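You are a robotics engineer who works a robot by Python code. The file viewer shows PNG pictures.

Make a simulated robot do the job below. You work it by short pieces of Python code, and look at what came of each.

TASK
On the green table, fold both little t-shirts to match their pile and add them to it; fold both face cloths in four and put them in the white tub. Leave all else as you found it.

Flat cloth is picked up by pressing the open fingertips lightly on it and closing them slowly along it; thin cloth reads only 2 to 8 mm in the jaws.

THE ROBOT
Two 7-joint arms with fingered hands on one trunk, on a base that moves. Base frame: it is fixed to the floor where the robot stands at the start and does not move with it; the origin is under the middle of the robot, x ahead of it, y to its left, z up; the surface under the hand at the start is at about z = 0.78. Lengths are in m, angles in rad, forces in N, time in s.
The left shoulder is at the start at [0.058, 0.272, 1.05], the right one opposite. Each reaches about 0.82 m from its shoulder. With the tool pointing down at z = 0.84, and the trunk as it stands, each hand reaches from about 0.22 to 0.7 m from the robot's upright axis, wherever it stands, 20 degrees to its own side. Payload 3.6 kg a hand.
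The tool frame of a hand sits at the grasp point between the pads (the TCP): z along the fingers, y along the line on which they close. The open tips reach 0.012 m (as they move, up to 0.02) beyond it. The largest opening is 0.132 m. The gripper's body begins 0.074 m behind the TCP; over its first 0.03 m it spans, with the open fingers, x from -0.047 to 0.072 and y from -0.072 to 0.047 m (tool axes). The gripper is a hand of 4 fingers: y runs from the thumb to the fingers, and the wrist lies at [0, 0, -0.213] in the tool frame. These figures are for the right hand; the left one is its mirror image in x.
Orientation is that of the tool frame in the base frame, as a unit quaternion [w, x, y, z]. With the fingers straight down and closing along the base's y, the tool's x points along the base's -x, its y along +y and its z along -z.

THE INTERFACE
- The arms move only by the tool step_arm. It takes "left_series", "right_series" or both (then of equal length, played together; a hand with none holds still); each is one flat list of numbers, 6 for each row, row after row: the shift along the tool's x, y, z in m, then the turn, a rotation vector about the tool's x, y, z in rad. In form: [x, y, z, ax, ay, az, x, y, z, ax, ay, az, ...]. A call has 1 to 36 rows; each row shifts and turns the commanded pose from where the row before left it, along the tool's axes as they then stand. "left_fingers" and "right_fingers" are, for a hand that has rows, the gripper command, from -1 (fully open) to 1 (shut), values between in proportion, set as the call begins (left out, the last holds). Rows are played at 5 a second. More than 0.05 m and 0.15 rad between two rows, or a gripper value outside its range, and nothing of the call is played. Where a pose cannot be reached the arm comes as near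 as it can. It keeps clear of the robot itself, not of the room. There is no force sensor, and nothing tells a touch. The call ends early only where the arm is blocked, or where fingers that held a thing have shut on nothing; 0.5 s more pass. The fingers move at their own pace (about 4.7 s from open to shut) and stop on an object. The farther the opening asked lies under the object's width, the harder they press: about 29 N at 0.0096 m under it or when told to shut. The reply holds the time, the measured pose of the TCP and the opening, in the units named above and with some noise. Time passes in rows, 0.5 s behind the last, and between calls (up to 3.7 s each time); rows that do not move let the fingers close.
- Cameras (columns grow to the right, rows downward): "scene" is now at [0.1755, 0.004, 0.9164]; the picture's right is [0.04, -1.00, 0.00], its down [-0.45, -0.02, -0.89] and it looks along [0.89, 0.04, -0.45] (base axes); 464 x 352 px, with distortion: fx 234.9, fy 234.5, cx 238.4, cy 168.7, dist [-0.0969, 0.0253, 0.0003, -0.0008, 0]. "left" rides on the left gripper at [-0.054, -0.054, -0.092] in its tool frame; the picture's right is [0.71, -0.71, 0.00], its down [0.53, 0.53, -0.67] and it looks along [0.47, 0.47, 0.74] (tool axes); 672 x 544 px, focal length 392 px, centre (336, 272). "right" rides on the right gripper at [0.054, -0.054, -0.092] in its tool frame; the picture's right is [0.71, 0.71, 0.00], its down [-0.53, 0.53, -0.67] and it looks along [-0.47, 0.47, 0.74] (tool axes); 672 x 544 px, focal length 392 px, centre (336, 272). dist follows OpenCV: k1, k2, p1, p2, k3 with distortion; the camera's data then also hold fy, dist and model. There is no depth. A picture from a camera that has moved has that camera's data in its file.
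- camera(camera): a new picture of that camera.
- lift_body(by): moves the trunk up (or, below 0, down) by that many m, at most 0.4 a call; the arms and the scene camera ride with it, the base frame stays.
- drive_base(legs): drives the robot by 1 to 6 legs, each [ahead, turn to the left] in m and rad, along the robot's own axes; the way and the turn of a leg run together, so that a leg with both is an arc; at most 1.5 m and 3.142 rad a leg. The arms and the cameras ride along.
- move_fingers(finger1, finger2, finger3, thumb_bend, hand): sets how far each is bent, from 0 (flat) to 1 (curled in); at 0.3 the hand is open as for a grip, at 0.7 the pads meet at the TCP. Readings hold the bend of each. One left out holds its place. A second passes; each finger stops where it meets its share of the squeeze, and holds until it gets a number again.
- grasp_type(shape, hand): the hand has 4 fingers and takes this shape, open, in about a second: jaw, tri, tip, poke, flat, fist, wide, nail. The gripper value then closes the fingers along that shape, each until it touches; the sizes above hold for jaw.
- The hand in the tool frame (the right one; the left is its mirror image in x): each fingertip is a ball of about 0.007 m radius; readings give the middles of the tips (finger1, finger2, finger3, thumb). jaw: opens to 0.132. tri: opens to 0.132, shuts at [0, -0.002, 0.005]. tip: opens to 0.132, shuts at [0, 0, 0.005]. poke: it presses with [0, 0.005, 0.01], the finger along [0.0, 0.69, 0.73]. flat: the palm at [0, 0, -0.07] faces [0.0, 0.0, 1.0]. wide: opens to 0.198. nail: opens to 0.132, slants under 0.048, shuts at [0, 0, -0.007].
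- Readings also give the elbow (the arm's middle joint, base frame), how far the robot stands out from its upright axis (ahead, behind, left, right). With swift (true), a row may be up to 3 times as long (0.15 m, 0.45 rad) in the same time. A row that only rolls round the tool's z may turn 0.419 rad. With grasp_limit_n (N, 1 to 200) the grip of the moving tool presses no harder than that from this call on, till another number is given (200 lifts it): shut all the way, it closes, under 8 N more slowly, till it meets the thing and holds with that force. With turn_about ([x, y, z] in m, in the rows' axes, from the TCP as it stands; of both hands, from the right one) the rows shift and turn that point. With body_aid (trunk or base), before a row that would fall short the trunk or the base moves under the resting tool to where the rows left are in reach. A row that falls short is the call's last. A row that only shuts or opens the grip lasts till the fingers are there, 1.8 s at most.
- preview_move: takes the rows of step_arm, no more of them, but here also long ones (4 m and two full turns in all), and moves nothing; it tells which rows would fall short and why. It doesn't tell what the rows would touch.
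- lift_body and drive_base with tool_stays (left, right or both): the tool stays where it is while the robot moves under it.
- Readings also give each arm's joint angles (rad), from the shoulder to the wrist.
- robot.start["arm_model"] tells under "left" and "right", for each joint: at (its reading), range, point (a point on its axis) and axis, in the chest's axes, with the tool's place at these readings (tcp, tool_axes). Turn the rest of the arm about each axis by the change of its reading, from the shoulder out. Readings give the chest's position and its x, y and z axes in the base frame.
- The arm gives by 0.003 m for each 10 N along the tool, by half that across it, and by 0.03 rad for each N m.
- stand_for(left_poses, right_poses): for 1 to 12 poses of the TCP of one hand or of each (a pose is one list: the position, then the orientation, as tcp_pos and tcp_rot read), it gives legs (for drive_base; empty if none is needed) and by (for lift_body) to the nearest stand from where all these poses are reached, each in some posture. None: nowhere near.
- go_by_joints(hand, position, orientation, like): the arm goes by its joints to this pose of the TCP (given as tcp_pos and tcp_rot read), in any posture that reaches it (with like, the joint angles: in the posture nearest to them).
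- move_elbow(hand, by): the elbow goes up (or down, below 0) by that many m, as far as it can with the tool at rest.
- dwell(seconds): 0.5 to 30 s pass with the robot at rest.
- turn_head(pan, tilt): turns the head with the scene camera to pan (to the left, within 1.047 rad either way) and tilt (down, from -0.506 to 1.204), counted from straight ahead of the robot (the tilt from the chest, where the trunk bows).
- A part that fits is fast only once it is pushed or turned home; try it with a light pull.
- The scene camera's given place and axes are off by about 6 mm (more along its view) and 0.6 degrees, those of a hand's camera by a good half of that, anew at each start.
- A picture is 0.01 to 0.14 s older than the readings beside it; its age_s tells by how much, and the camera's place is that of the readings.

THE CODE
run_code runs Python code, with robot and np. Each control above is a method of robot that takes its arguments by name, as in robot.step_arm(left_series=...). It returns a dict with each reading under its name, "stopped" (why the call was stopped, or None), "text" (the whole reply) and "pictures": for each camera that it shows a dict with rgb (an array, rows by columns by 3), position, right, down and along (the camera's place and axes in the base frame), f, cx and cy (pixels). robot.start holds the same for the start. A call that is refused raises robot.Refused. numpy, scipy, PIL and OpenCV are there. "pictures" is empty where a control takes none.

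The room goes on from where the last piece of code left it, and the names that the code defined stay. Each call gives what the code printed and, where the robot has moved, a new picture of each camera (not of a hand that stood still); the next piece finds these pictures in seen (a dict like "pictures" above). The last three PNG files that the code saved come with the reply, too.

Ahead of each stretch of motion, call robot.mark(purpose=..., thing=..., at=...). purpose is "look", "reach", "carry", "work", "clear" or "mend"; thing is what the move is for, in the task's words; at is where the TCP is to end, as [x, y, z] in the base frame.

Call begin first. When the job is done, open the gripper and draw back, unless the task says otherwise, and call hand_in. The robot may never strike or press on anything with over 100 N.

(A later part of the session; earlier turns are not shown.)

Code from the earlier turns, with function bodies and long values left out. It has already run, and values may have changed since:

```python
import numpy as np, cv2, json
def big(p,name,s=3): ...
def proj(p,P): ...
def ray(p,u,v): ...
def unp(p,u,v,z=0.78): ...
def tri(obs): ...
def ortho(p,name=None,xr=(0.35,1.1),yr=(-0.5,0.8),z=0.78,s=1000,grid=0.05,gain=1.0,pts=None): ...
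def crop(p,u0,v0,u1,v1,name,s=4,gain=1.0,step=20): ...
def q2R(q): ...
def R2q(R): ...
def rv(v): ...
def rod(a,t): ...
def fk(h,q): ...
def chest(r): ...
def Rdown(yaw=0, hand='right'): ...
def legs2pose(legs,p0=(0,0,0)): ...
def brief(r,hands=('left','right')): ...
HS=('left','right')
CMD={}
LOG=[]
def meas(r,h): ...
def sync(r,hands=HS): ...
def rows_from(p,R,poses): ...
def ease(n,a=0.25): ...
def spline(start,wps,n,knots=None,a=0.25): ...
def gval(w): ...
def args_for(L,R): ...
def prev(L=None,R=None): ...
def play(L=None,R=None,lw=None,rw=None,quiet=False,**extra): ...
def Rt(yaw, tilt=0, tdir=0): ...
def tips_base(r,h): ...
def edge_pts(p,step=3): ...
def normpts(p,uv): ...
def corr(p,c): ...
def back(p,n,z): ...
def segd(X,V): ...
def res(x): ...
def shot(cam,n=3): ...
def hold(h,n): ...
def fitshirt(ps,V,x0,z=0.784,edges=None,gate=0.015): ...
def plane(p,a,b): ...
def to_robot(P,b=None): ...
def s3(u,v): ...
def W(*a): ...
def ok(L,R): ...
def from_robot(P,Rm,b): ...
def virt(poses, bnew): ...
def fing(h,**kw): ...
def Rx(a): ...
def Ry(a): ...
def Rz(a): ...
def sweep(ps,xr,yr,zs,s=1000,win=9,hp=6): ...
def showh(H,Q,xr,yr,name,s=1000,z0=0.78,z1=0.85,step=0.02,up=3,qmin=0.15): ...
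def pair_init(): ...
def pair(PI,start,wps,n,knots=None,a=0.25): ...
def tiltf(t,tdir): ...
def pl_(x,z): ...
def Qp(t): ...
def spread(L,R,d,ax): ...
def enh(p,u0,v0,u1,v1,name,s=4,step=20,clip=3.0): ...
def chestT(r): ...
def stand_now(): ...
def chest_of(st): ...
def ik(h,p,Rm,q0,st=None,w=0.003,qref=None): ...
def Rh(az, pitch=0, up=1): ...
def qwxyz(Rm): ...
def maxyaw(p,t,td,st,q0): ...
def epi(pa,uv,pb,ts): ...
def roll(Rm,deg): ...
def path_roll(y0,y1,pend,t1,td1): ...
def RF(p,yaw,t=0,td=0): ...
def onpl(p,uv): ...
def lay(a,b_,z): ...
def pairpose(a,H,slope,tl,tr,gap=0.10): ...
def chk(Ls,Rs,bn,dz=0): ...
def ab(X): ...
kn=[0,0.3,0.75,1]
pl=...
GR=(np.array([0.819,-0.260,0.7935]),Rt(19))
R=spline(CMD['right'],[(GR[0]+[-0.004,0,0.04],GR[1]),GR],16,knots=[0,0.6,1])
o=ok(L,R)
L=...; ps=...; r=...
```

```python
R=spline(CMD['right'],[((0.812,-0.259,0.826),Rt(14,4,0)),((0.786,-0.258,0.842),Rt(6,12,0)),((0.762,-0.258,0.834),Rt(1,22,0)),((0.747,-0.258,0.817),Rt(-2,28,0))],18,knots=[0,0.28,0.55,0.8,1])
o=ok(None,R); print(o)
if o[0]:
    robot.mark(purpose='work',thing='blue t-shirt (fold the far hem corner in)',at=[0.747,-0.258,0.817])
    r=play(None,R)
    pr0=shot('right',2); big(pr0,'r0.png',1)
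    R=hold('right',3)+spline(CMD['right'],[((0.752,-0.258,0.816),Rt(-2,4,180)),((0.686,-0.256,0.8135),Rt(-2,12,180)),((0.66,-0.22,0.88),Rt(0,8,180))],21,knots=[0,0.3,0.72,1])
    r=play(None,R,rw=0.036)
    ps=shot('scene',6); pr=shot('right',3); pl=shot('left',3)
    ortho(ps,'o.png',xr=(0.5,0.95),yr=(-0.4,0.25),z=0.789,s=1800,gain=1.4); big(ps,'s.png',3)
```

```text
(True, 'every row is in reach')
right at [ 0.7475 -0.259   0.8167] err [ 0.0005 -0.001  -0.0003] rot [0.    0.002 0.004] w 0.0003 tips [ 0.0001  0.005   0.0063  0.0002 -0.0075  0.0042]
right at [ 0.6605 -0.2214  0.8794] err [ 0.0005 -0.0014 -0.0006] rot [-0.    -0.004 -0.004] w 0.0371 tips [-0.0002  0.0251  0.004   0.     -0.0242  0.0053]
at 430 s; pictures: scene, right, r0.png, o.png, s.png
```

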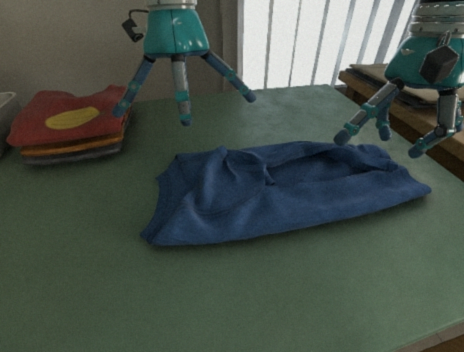

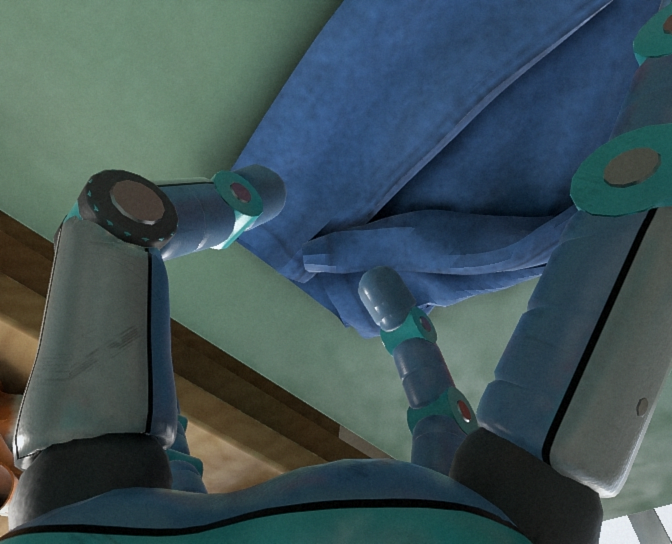

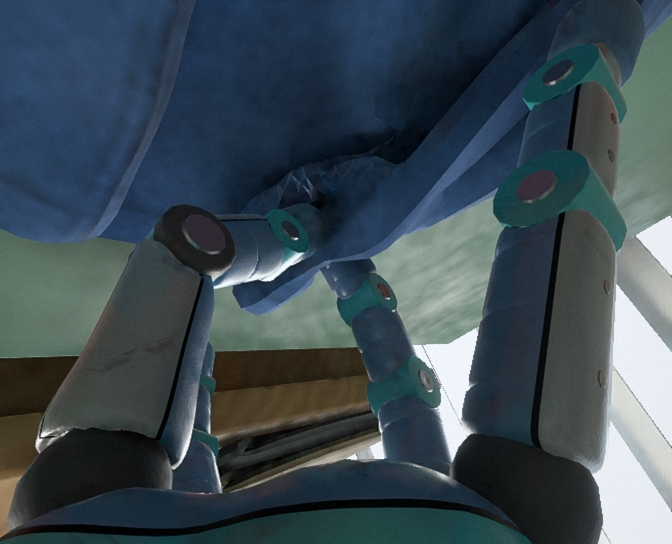

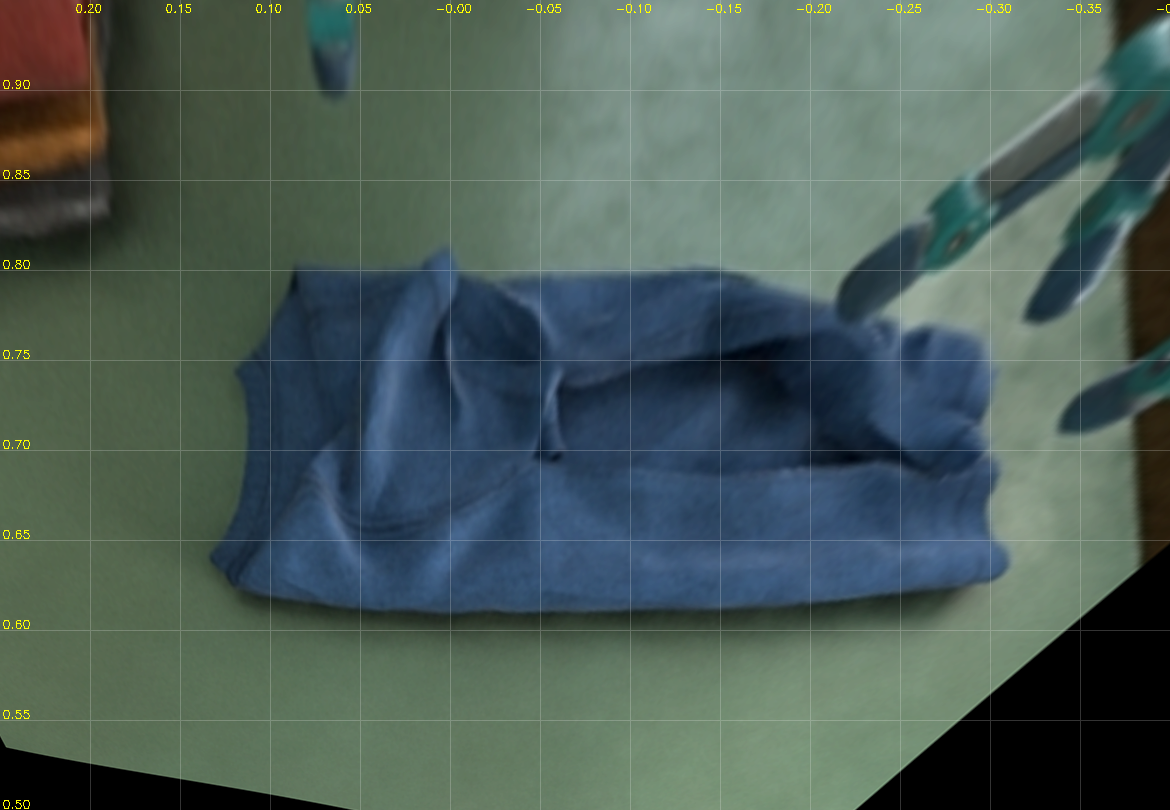

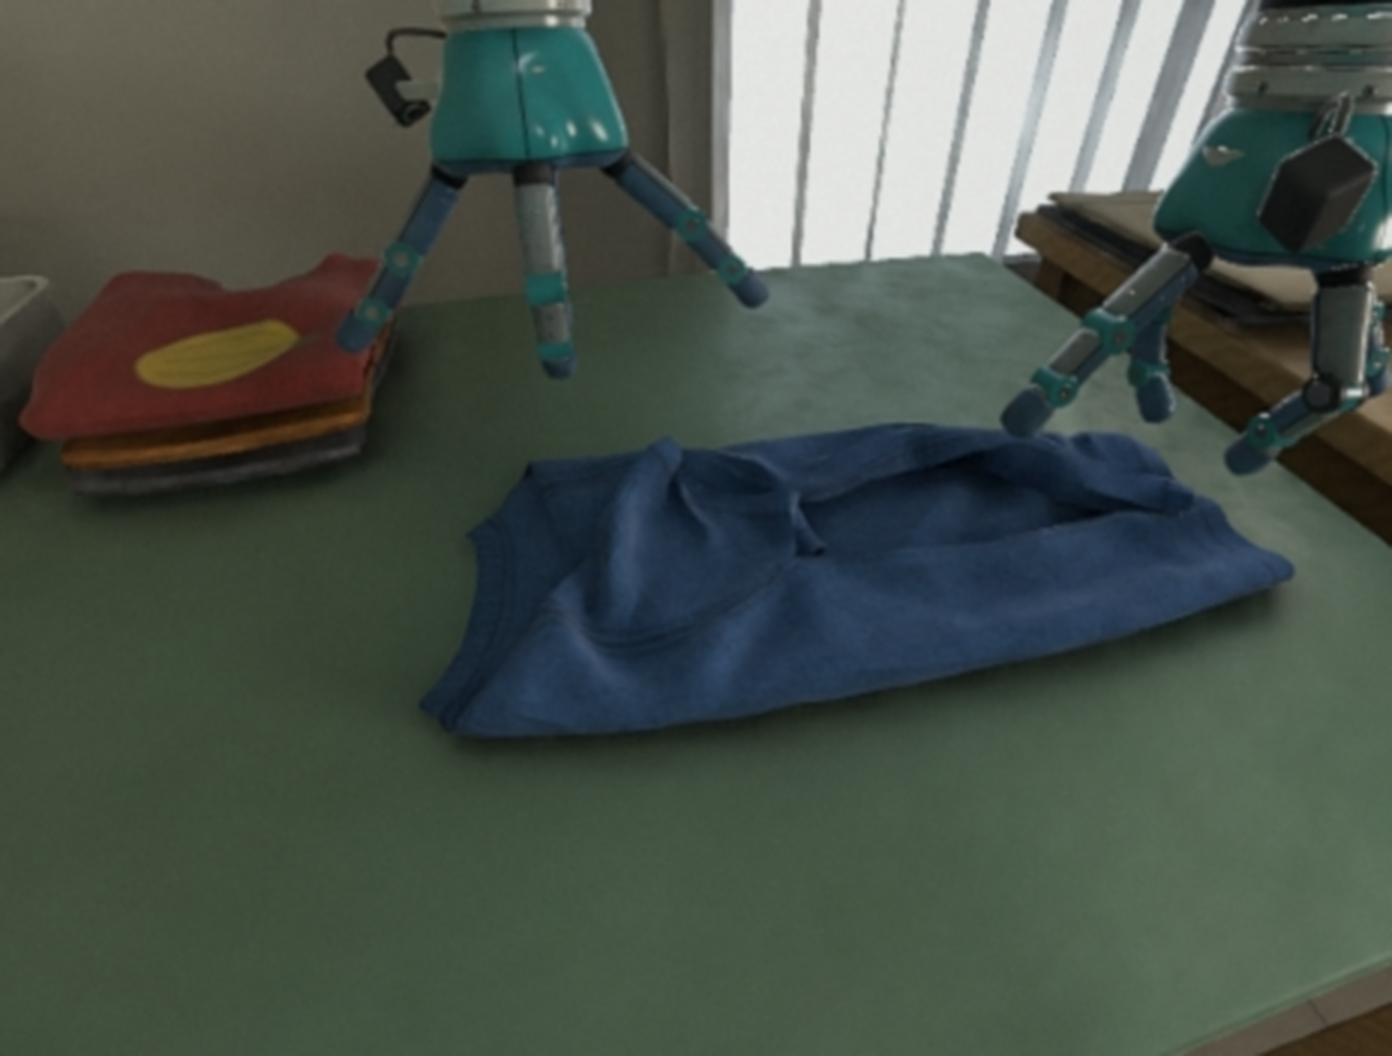

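```python
enh(pr,220,130,620,370,'r.png',s=3,clip=2.5); enh(ps,280,120,440,215,'s.png',s=8,clip=2.5,step=10)
ortho(pr,'or.png',xr=(0.58,0.86),yr=(-0.36,-0.1),z=0.795,s=3500,gain=1.3)
for a,b_ in [((398,165),(304,255)),((378,146),(372,336)),((358,145),(430,306)),((430,190),(238,165))]:
    print(tri([(ps,*a),(pr,*b_)]))
```

```text
(array([ 0.6787, -0.2677,  0.8088]), [array([-0.8, -0.2]), array([-2.4, -0.2])])
(array([ 0.7536, -0.2901,  0.7934]), [array([-1.3, -0.9]), array([-4.2, -1.6])])
(array([ 0.753 , -0.2431,  0.8007]), [array([-0.5, -0.4]), array([-1.9, -0.9])])
(array([ 0.6189, -0.2578,  0.8153]), [array([-8.5, -1.7]), array([-24.9,  -1.1])])
at 430 s; pictures: r.png, s.png, or.png
```

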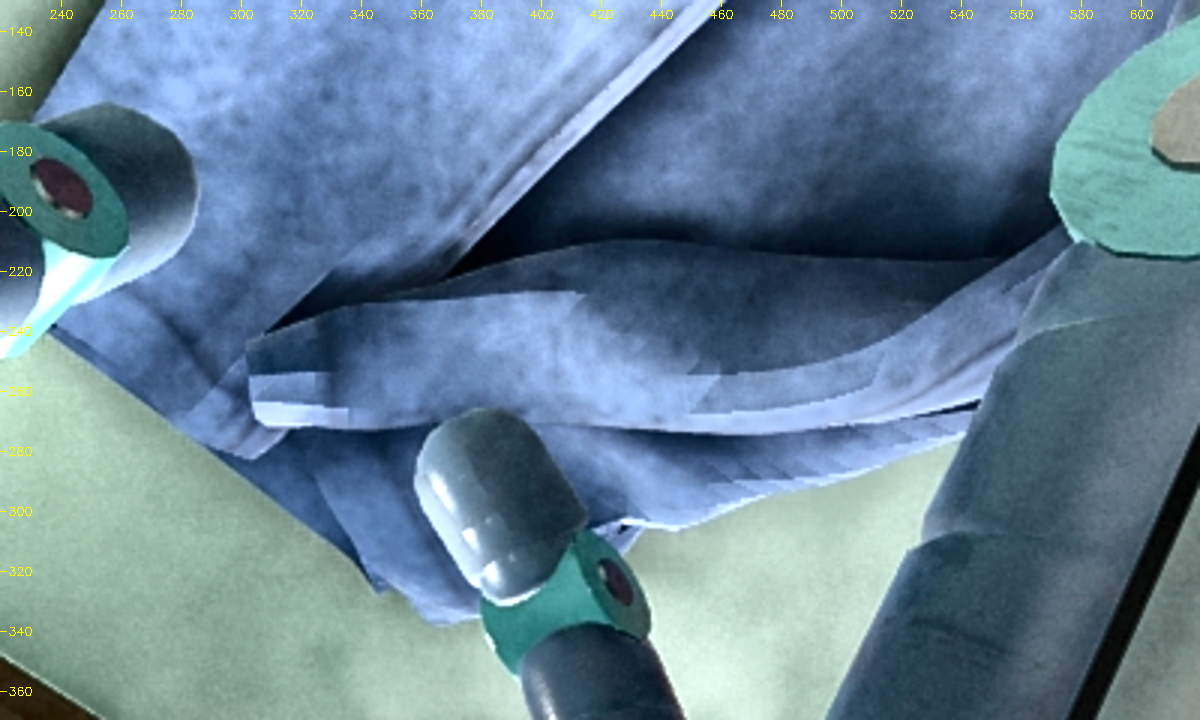

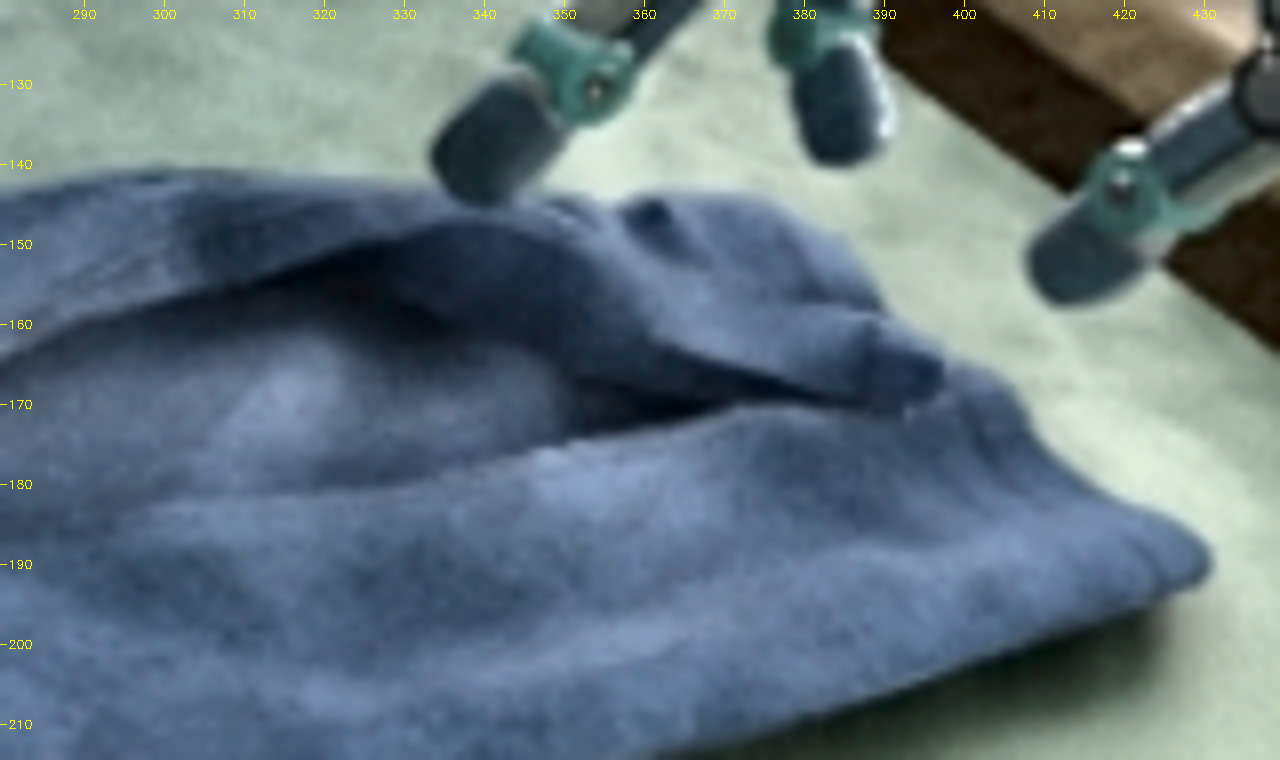

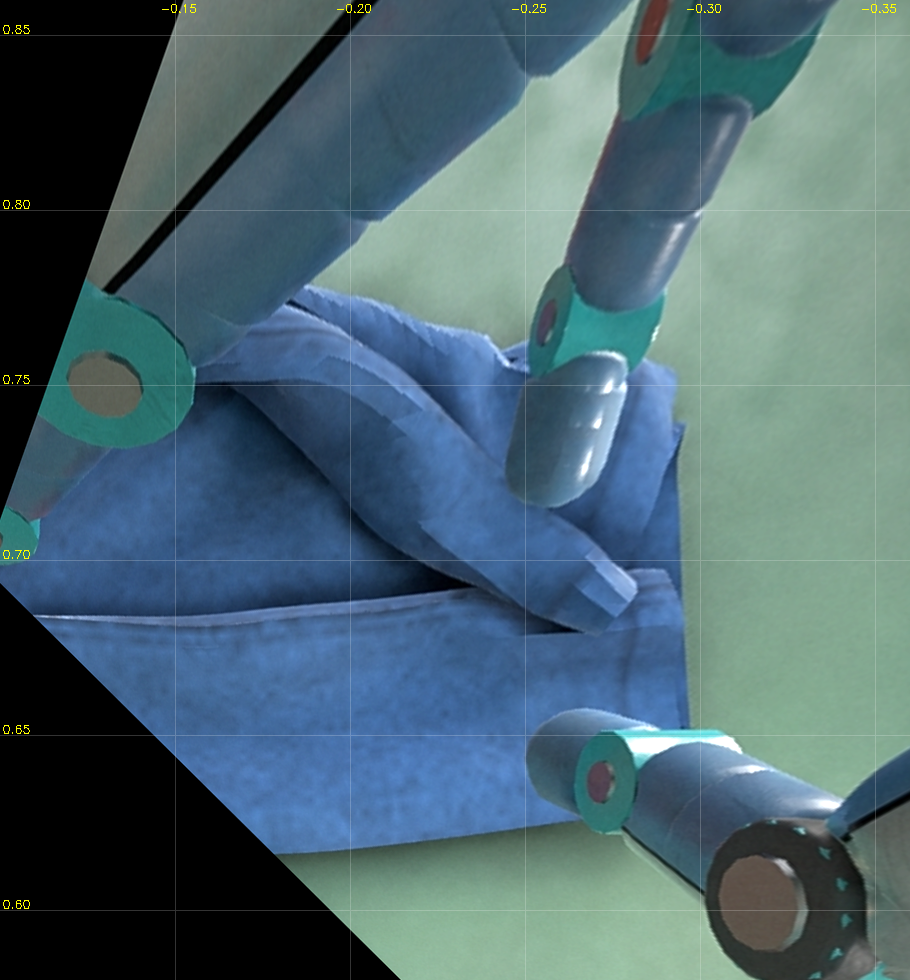

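```python
Rs=Rt(8,9,8)
R=spline(CMD['right'],[((0.722,-0.252,0.84),Rs),((0.731,-0.253,0.8075),Rs)],9,knots=[0,0.6,1])
R+=spline(R[-1],[((0.772,-0.258,0.8065),Rs)],8)
R+=spline(R[-1],[((0.768,-0.255,0.84),Rs),((0.70,-0.15,0.90),Rt(2,8,0))],11,knots=[0,0.3,1])
o=ok(None,R); print(o)
if o[0]:
    robot.mark(purpose='mend',thing='blue t-shirt (smooth the hem end)',at=[0.772,-0.258,0.807])
    r=play(None,R)
    ps=shot('scene',6); pr=shot('right',3); pl=shot('left',3)
    ortho(pr,'or.png',xr=(0.58,0.86),yr=(-0.36,-0.1),z=0.793,s=3500,gain=1.3); ortho(pl,'ol.png',xr=(0.56,0.86),yr=(-0.1,0.18),z=0.79,s=3000,gain=1.4); big(ps,'s.png',3)
```

```text
(True, 'every row is in reach')
right at [ 0.6998 -0.1503  0.8996] err [-0.0002 -0.0003 -0.0004] rot [ 0.003 -0.005 -0.004] w 0.0371 tips [-0.0002  0.0251  0.004   0.     -0.0242  0.0053]
at 436 s; pictures: scene, right, or.png, ol.png, s.png
```

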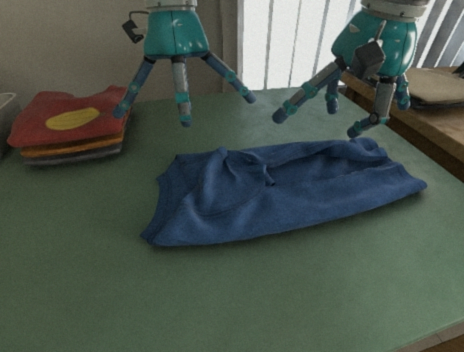

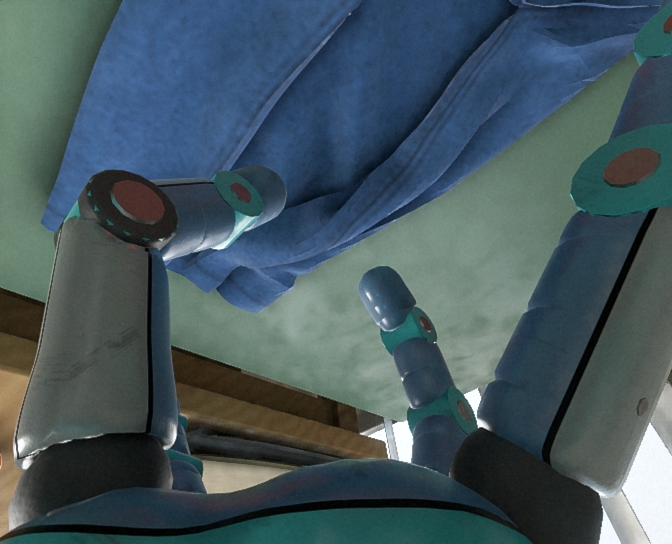

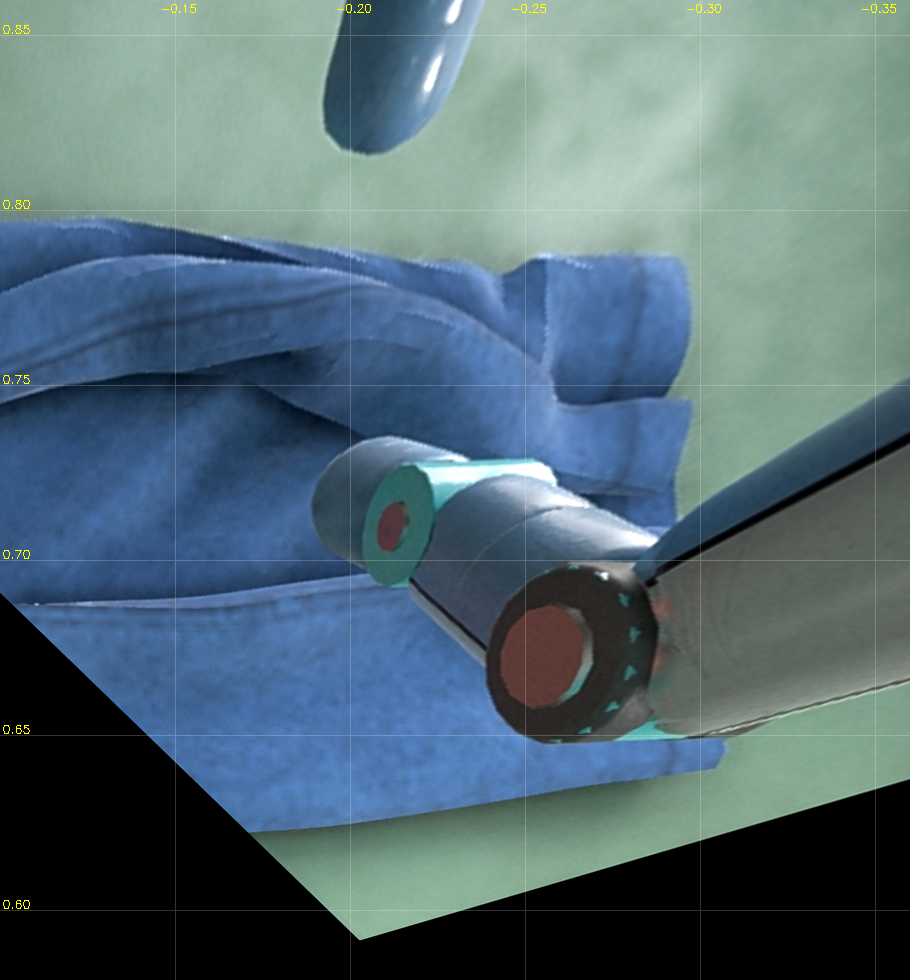

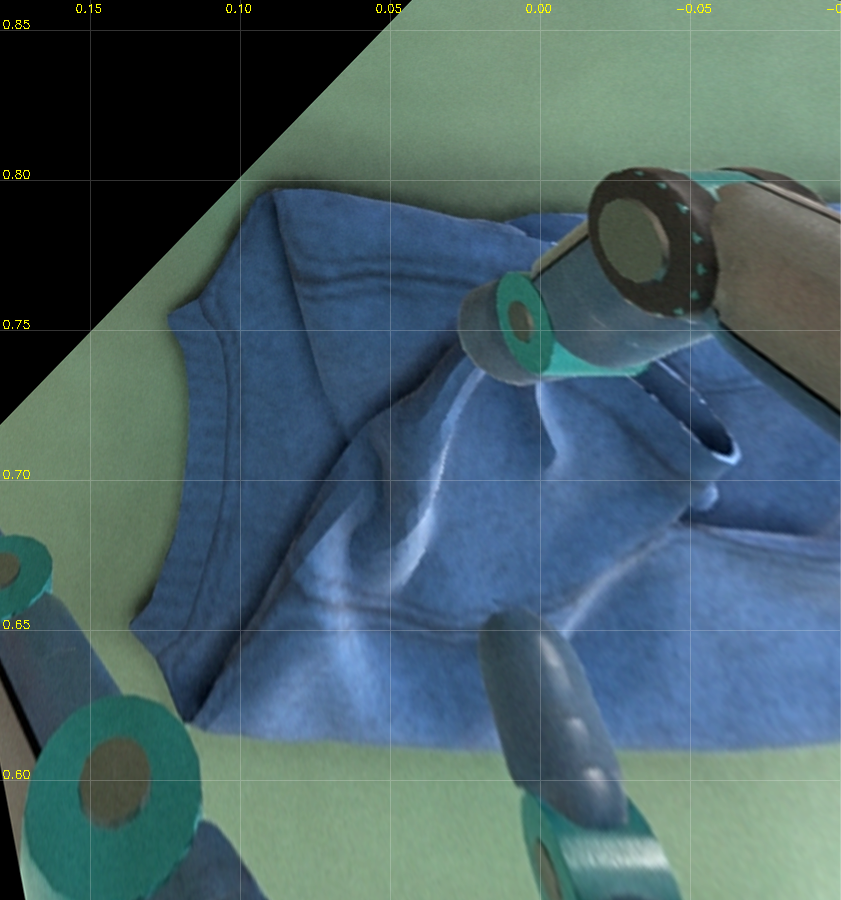

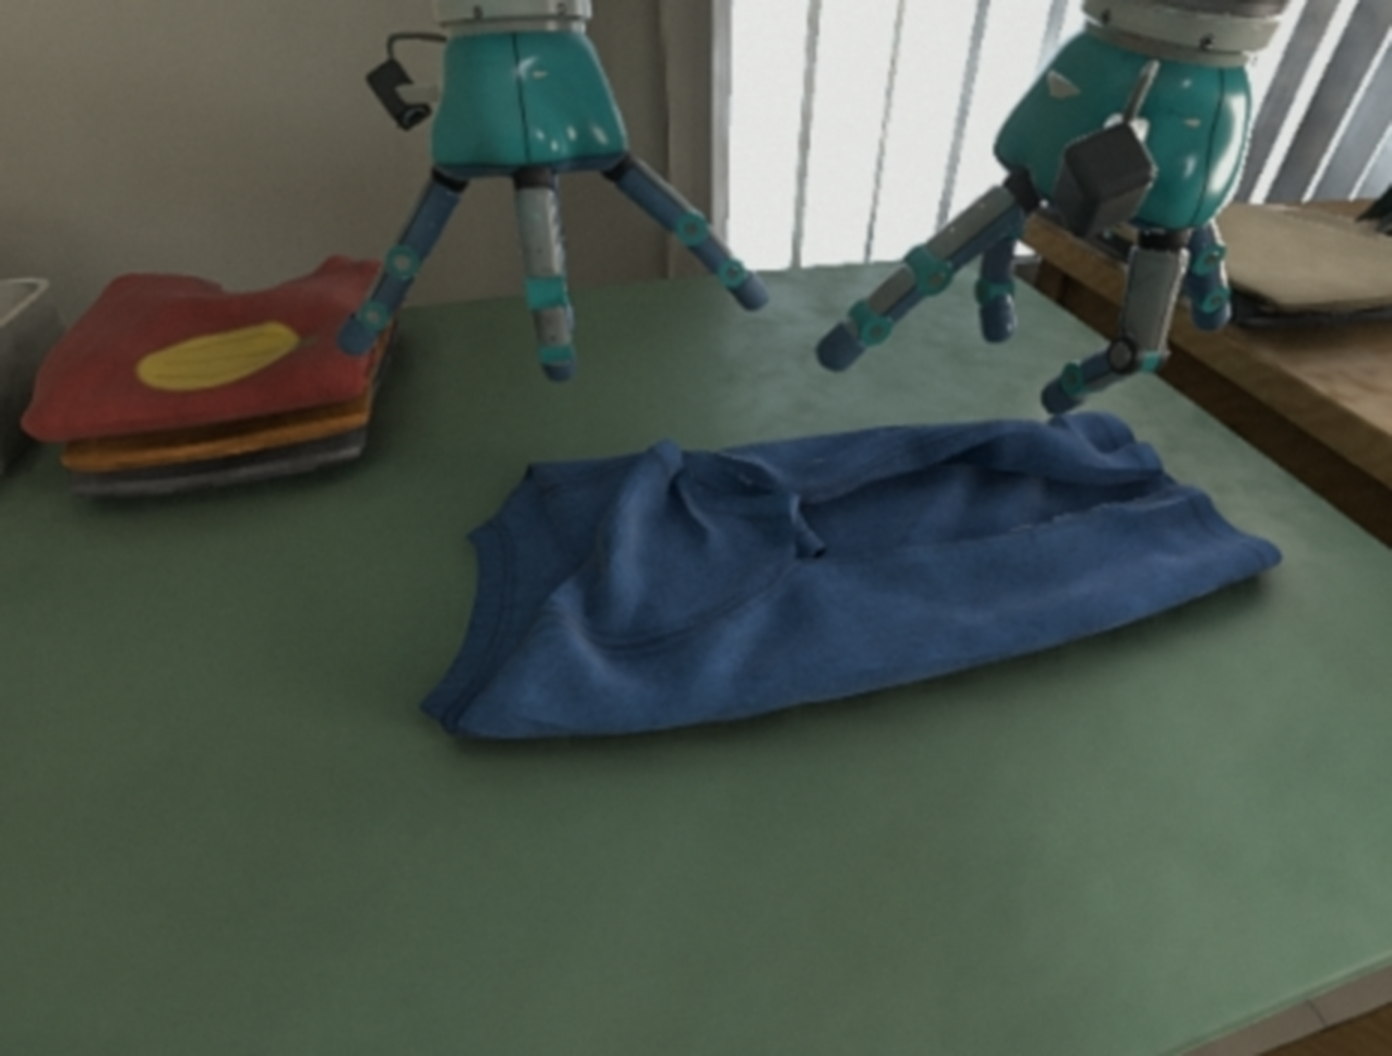

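```python
for l in LOG:
    if 85<l['clock']<132 or 150<l['clock']<174:
        s=''
        for h in HS:
            Rm=q2R(l[h+'_tcp_rot']); z=Rm[:,2]; y=Rm[:,1]
            s+=' %s %s z=%s yaw=%.0f bend=%s'%(h[0],np.round(l[h+'_tcp_pos'],3),z.round(2),np.degrees(np.arctan2(y[1],y[0])),l[h+'_bend'])
        print(l['clock'],s)
```

```text
85.7  l [0.753 0.057 0.825] z=[-0.14  0.   -0.99] yaw=0 bend=[0.05, 0.6, 0.08, 0.6] r [0.615 0.056 0.83 ] z=[ 0.14 -0.   -0.99] yaw=-0 bend=[0.07, 0.6, 0.07, 0.6]
87.3  l [0.755 0.048 0.792] z=[-0.13  0.   -0.99] yaw=0 bend=[0.05, 0.62, 0.08, 0.6] r [0.617 0.048 0.796] z=[ 0.14 -0.   -0.99] yaw=0 bend=[0.07, 0.6, 0.07, 0.6]
91.6  l [0.751 0.051 0.845] z=[-0.14  0.   -0.99] yaw=0 bend=[0.0, 0.63, 0.0, 0.77] r [0.618 0.05  0.85 ] z=[ 0.14 -0.   -0.99] yaw=-0 bend=[0.0, 0.73, 0.0, 0.7]
94.9  l [0.751 0.125 0.99 ] z=[-0.14  0.5  -0.86] yaw=4 bend=[0.0, 0.63, 0.0, 0.77] r [0.617 0.125 0.993] z=[ 0.14  0.49 -0.86] yaw=-4 bend=[0.0, 0.73, 0.0, 0.7]
99.5  l [ 0.756 -0.126  0.822] z=[-0.04  0.28 -0.96] yaw=1 bend=[0.0, 0.63, 0.0, 0.77] r [ 0.62  -0.127  0.826] z=[ 0.14  0.36 -0.92] yaw=-3 bend=[0.0, 0.73, 0.0, 0.7]
103.3  l [ 0.766 -0.08   0.91 ] z=[ 0.  0. -1.] yaw=0 bend=[0.05, 0.58, 0.05, 0.58] r [ 0.621 -0.191  0.899] z=[ 0.01  0.11 -0.99] yaw=-0 bend=[0.04, 0.58, 0.04, 0.58]
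110.0  l [0.8  0.1  0.92] z=[ 0.  0. -1.] yaw=0 bend=[0.05, 0.58, 0.05, 0.58] r [ 0.66  -0.201  0.885] z=[ 0.  0. -1.] yaw=-3 bend=[0.04, 0.53, 0.04, 0.53]
115.9  l [ 0.786 -0.02   0.919] z=[-0.14  0.01 -0.99] yaw=175 bend=[0.05, 0.55, 0.05, 0.55] r [ 0.6   -0.031  0.92 ] z=[ 0.14 -0.02 -0.99] yaw=-5 bend=[0.07, 0.55, 0.07, 0.55]
118.8  l [ 0.78  -0.046  0.796] z=[-0.21  0.01 -0.98] yaw=176 bend=[0.05, 0.55, 0.05, 0.55] r [ 0.629 -0.033  0.801] z=[ 0.22 -0.02 -0.98] yaw=-4 bend=[0.07, 0.55, 0.07, 0.55]
119.9  l [ 0.771 -0.046  0.798] z=[-0.2   0.01 -0.98] yaw=176 bend=[0.05, 0.55, 0.05, 0.54] r [ 0.629 -0.033  0.801] z=[ 0.22 -0.02 -0.98] yaw=-4 bend=[0.07, 0.55, 0.07, 0.55]
125.1  l [ 0.768 -0.04   0.86 ] z=[-0.22  0.02 -0.97] yaw=175 bend=[0.07, 0.65, 0.0, 0.7] r [ 0.63  -0.029  0.865] z=[ 0.22 -0.02 -0.97] yaw=-5 bend=[0.0, 0.69, 0.0, 0.7]
131.4  l [0.855 0.014 1.017] z=[ 0.24 -0.28 -0.93] yaw=-106 bend=[0.07, 0.65, 0.0, 0.7] r [ 0.822 -0.12   1.022] z=[ 0.35  0.16 -0.92] yaw=82 bend=[0.0, 0.7, 0.0, 0.7]
150.3  l [0.829 0.324 1.017] z=[ 0.31 -0.21 -0.93] yaw=-92 bend=[0.08, 0.65, 0.0, 0.7] r [0.832 0.185 1.021] z=[ 0.29  0.24 -0.92] yaw=96 bend=[0.0, 0.7, 0.0, 0.7]
156.3  l [0.981 0.346 0.953] z=[ 0.59 -0.18 -0.79] yaw=-93 bend=[0.0, 0.65, 0.0, 0.7] r [0.988 0.207 0.958] z=[ 0.55  0.28 -0.79] yaw=103 bend=[0.0, 0.7, 0.0, 0.7]
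162.4  l [0.868 0.345 0.842] z=[ 0.24 -0.2  -0.95] yaw=-88 bend=[0.0, 0.65, 0.0, 0.7] r [0.879 0.199 0.848] z=[ 0.2   0.25 -0.95] yaw=98 bend=[0.0, 0.7, 0.0, 0.7]
163.3  l [0.864 0.342 0.841] z=[ 0.25 -0.2  -0.95] yaw=-88 bend=[0.0, 0.65, 0.0, 0.7] r [0.873 0.196 0.846] z=[ 0.2   0.26 -0.95] yaw=98 bend=[0.0, 0.7, 0.0, 0.7]
168.5  l [0.842 0.362 0.959] z=[ 0.21  0.01 -0.98] yaw=-86 bend=[0.0, 0.74, 0.0, 0.56] r [0.847 0.17  0.959] z=[ 0.21  0.01 -0.98] yaw=94 bend=[0.0, 0.74, 0.0, 0.55]
173.7  l [0.816 0.359 0.951] z=[ 0.11 -0.05 -0.99] yaw=-86 bend=[0.0, 0.74, 0.0, 0.56] r [0.816 0.173 0.955] z=[ 0.1   0.06 -0.99] yaw=94 bend=[0.0, 0.74, 0.0, 0.55]
at 436 s; pictures: none, as the robot has not moved
```

```python
RL=Rt(180,8,180); RR=Rt(0,8,0)
GL=(np.array([0.773,0.061,0.789]),RL); GR=(np.array([0.633,0.075,0.793]),RR)
L=spline(CMD['left'],[(GL[0]+[0,0.004,0.04],RL),GL],18,knots=[0,0.72,1]); R=spline(CMD['right'],[((0.635,0.0,0.885),RR),(GR[0]+[0,0.002,0.04],RR),GR],18,knots=[0,0.45,0.75,1])
topL=(np.array([0.77,0.205,0.975]),tiltf(35,90)@RL); topR=(np.array([0.636,0.213,0.978]),tiltf(35,90)@RR)
endL=(np.array([0.772,-0.032,0.824]),tiltf(15,90)@Rt(180,2,180)); endR=(np.array([0.636,-0.030,0.828]),tiltf(19,90)@RR)
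print(ok(L+[(GL[0]+[0,0,0.05],RL),topL,endL],R+[(GR[0]+[0,0,0.05],RR),topR,endR]))
```

```text
(True, 'every row is in reach')
at 436 s; pictures: scene
```

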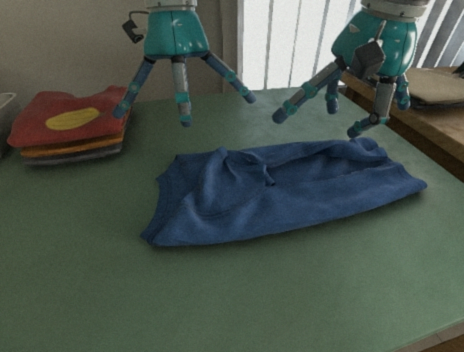

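```python
robot.mark(purpose='reach',thing='blue t-shirt (both shoulders)',at=GL[0].tolist())
r=play(L,R,lw=0.034,rw=0.034)
r=fing('left',finger1=0,finger3=0,finger2=0.77,thumb_bend=0.77)
r=fing('right',finger1=0,finger3=0,finger2=0.77,thumb_bend=0.77)
pl=shot('left',2); pr=shot('right',2)
```

```text
left at [0.7756 0.061  0.7928] err [0.0026 0.     0.0038] rot [-0.004 -0.008 -0.001] w 0.0343 tips [ 0.0013  0.0237  0.0058  0.0001 -0.023   0.0044]
right at [0.6313 0.0749 0.7969] err [-0.0017 -0.0001  0.0039] rot [0.001 0.005 0.007] w 0.0337 tips [ 0.0002  0.0242  0.005   0.0003 -0.0223  0.0034]
left w 0.086 bend [0.0, 0.7, 0.01, 0.7] tips [[-0.0991, 0.0, -0.0119], [0.0, 0.0072, 0.003], [0.0982, -0.0002, -0.011], [-0.0003, -0.0073, 0.0074]] at [0.7763, 0.0606, 0.7935] None
right w 0.0843 bend [0.04, 0.71, 0.0, 0.7] tips [[0.0984, -0.0001, -0.0116], [0.0003, 0.0069, 0.0023], [-0.0987, 0.0, -0.0123], [0.0008, -0.0069, 0.0071]] at [0.6299, 0.0754, 0.7973] None
at 443 s; pictures: scene, right, left
```

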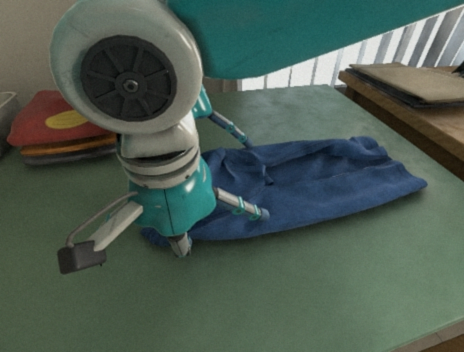

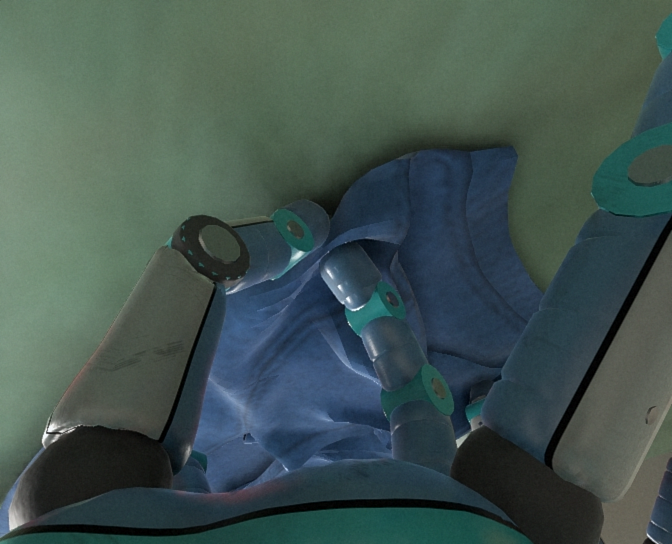

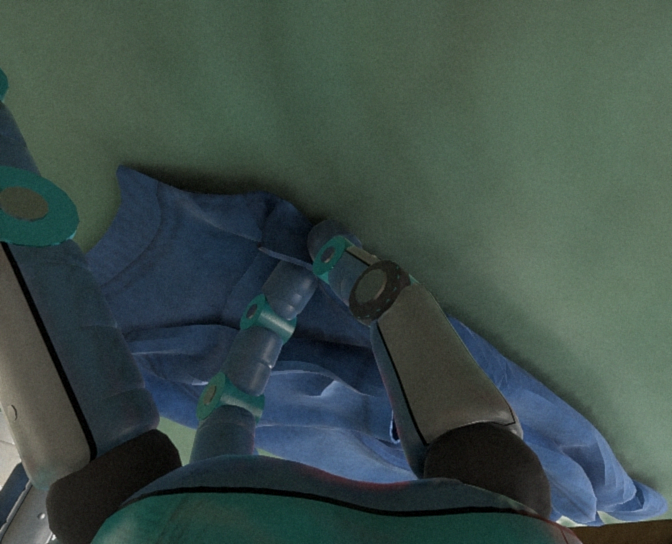

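```python
robot.mark(purpose='work',thing='blue t-shirt (fold in half)',at=endL[0].tolist())
L=spline(CMD['left'],[((0.774,0.063,0.815),RL),((0.773,0.082,0.855),tiltf(8,90)@RL)],8); R=spline(CMD['right'],[((0.632,0.077,0.819),RR),((0.633,0.094,0.859),tiltf(8,90)@RR)],8)
r=play(L,R); pl=shot('left',2); pr=shot('right',2)
```

```text
left at [0.7743 0.0819 0.855 ] err [ 0.0013 -0.0001  0.    ] rot [-0.002 -0.002 -0.004] w 0.0867 tips [-0.0001  0.0123  0.0057 -0.0006 -0.0025  0.0076]
right at [0.6323 0.0934 0.8589] err [-0.0007 -0.0006 -0.0001] rot [ 0.001 -0.004  0.002] w 0.0847 tips [ 0.0003  0.0069  0.0023  0.0001 -0.0066  0.0076]
at 445 s; pictures: scene, right, left
```

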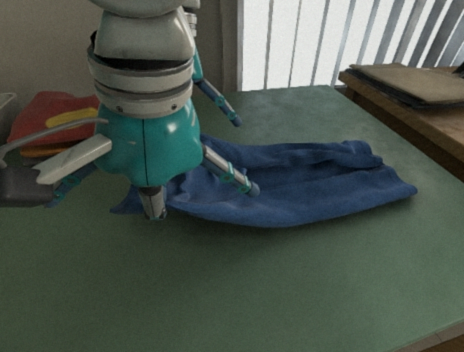

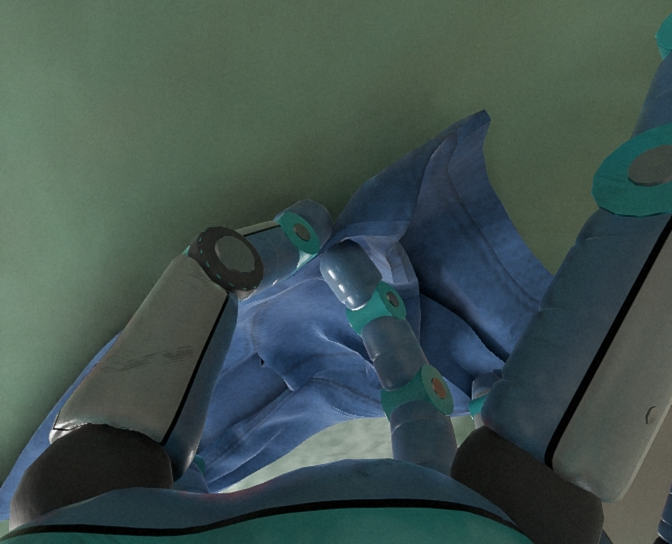

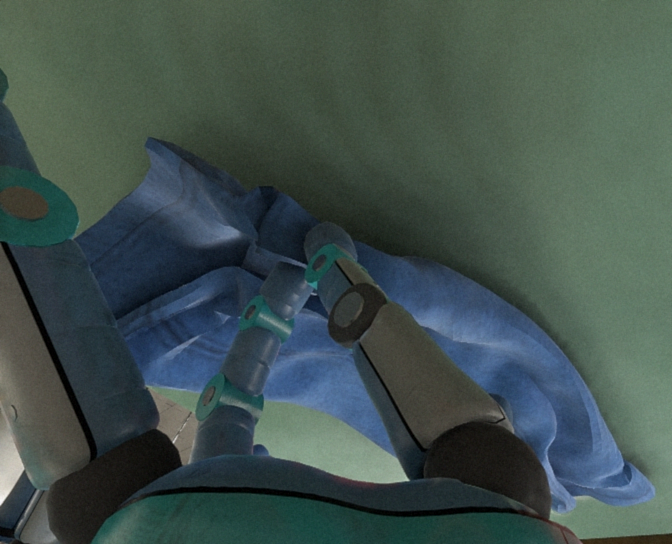

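```python
topL=(np.array([0.773,0.203,0.972]),tiltf(35,90)@RL); topR=(np.array([0.633,0.213,0.975]),tiltf(35,90)@RR)
L=spline(CMD['left'],[((0.773,0.15,0.92),tiltf(24,90)@RL),topL],16); R=spline(CMD['right'],[((0.633,0.161,0.923),tiltf(24,90)@RR),topR],16)
o=ok(L,R); print(o)
if o[0]:
    r=play(L,R); brief(r)
    ps=shot('scene',6); pl=shot('left',2); pr=shot('right',2)
    ortho(ps,'o.png',xr=(0.5,0.95),yr=(-0.3,0.35),z=0.789,s=1800,gain=1.4); big(ps,'s.png',3)
```

```text
(True, 'every row is in reach')
left at [0.7742 0.2031 0.9719] err [ 0.0012  0.0001 -0.0001] rot [-0.    -0.003 -0.   ] w 0.0867 tips [-0.0001  0.0123  0.0057 -0.0006 -0.0025  0.0076]
right at [0.6328 0.2128 0.9752] err [-0.0002 -0.0002  0.0002] rot [-0.001 -0.003  0.001] w 0.0847 tips [ 0.0003  0.0069  0.0023  0.0001 -0.0066  0.0076]
t 448.8 stopped None base [0.2933, 0.0871, -0.255] chest [0.3003, 0.0851, 1.1586] out [0.55, 0.25, 0.4, 0.35]
  left [0.7742, 0.2031, 0.9719] [-0.166, 0.688, -0.658, -0.258] w 0.0867 bend [0.0, 0.67, 0.01, 0.7] q [1.883, 0.653, -1.958, 1.525, -1.15, 1.669, 1.333] elb [0.7039, 0.32, 1.2801]
  right [0.6328, 0.2128, 0.9752] [-0.164, 0.687, 0.659, 0.26] w 0.0847 bend [0.04, 0.71, 0.0, 0.7] q [1.492, 0.12, -1.232, 1.703, 1.251, -1.047, 1.672] elb [0.5792, -0.1961, 1.1308]
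at 449 s; pictures: scene, right, left, o.png, s.png
```

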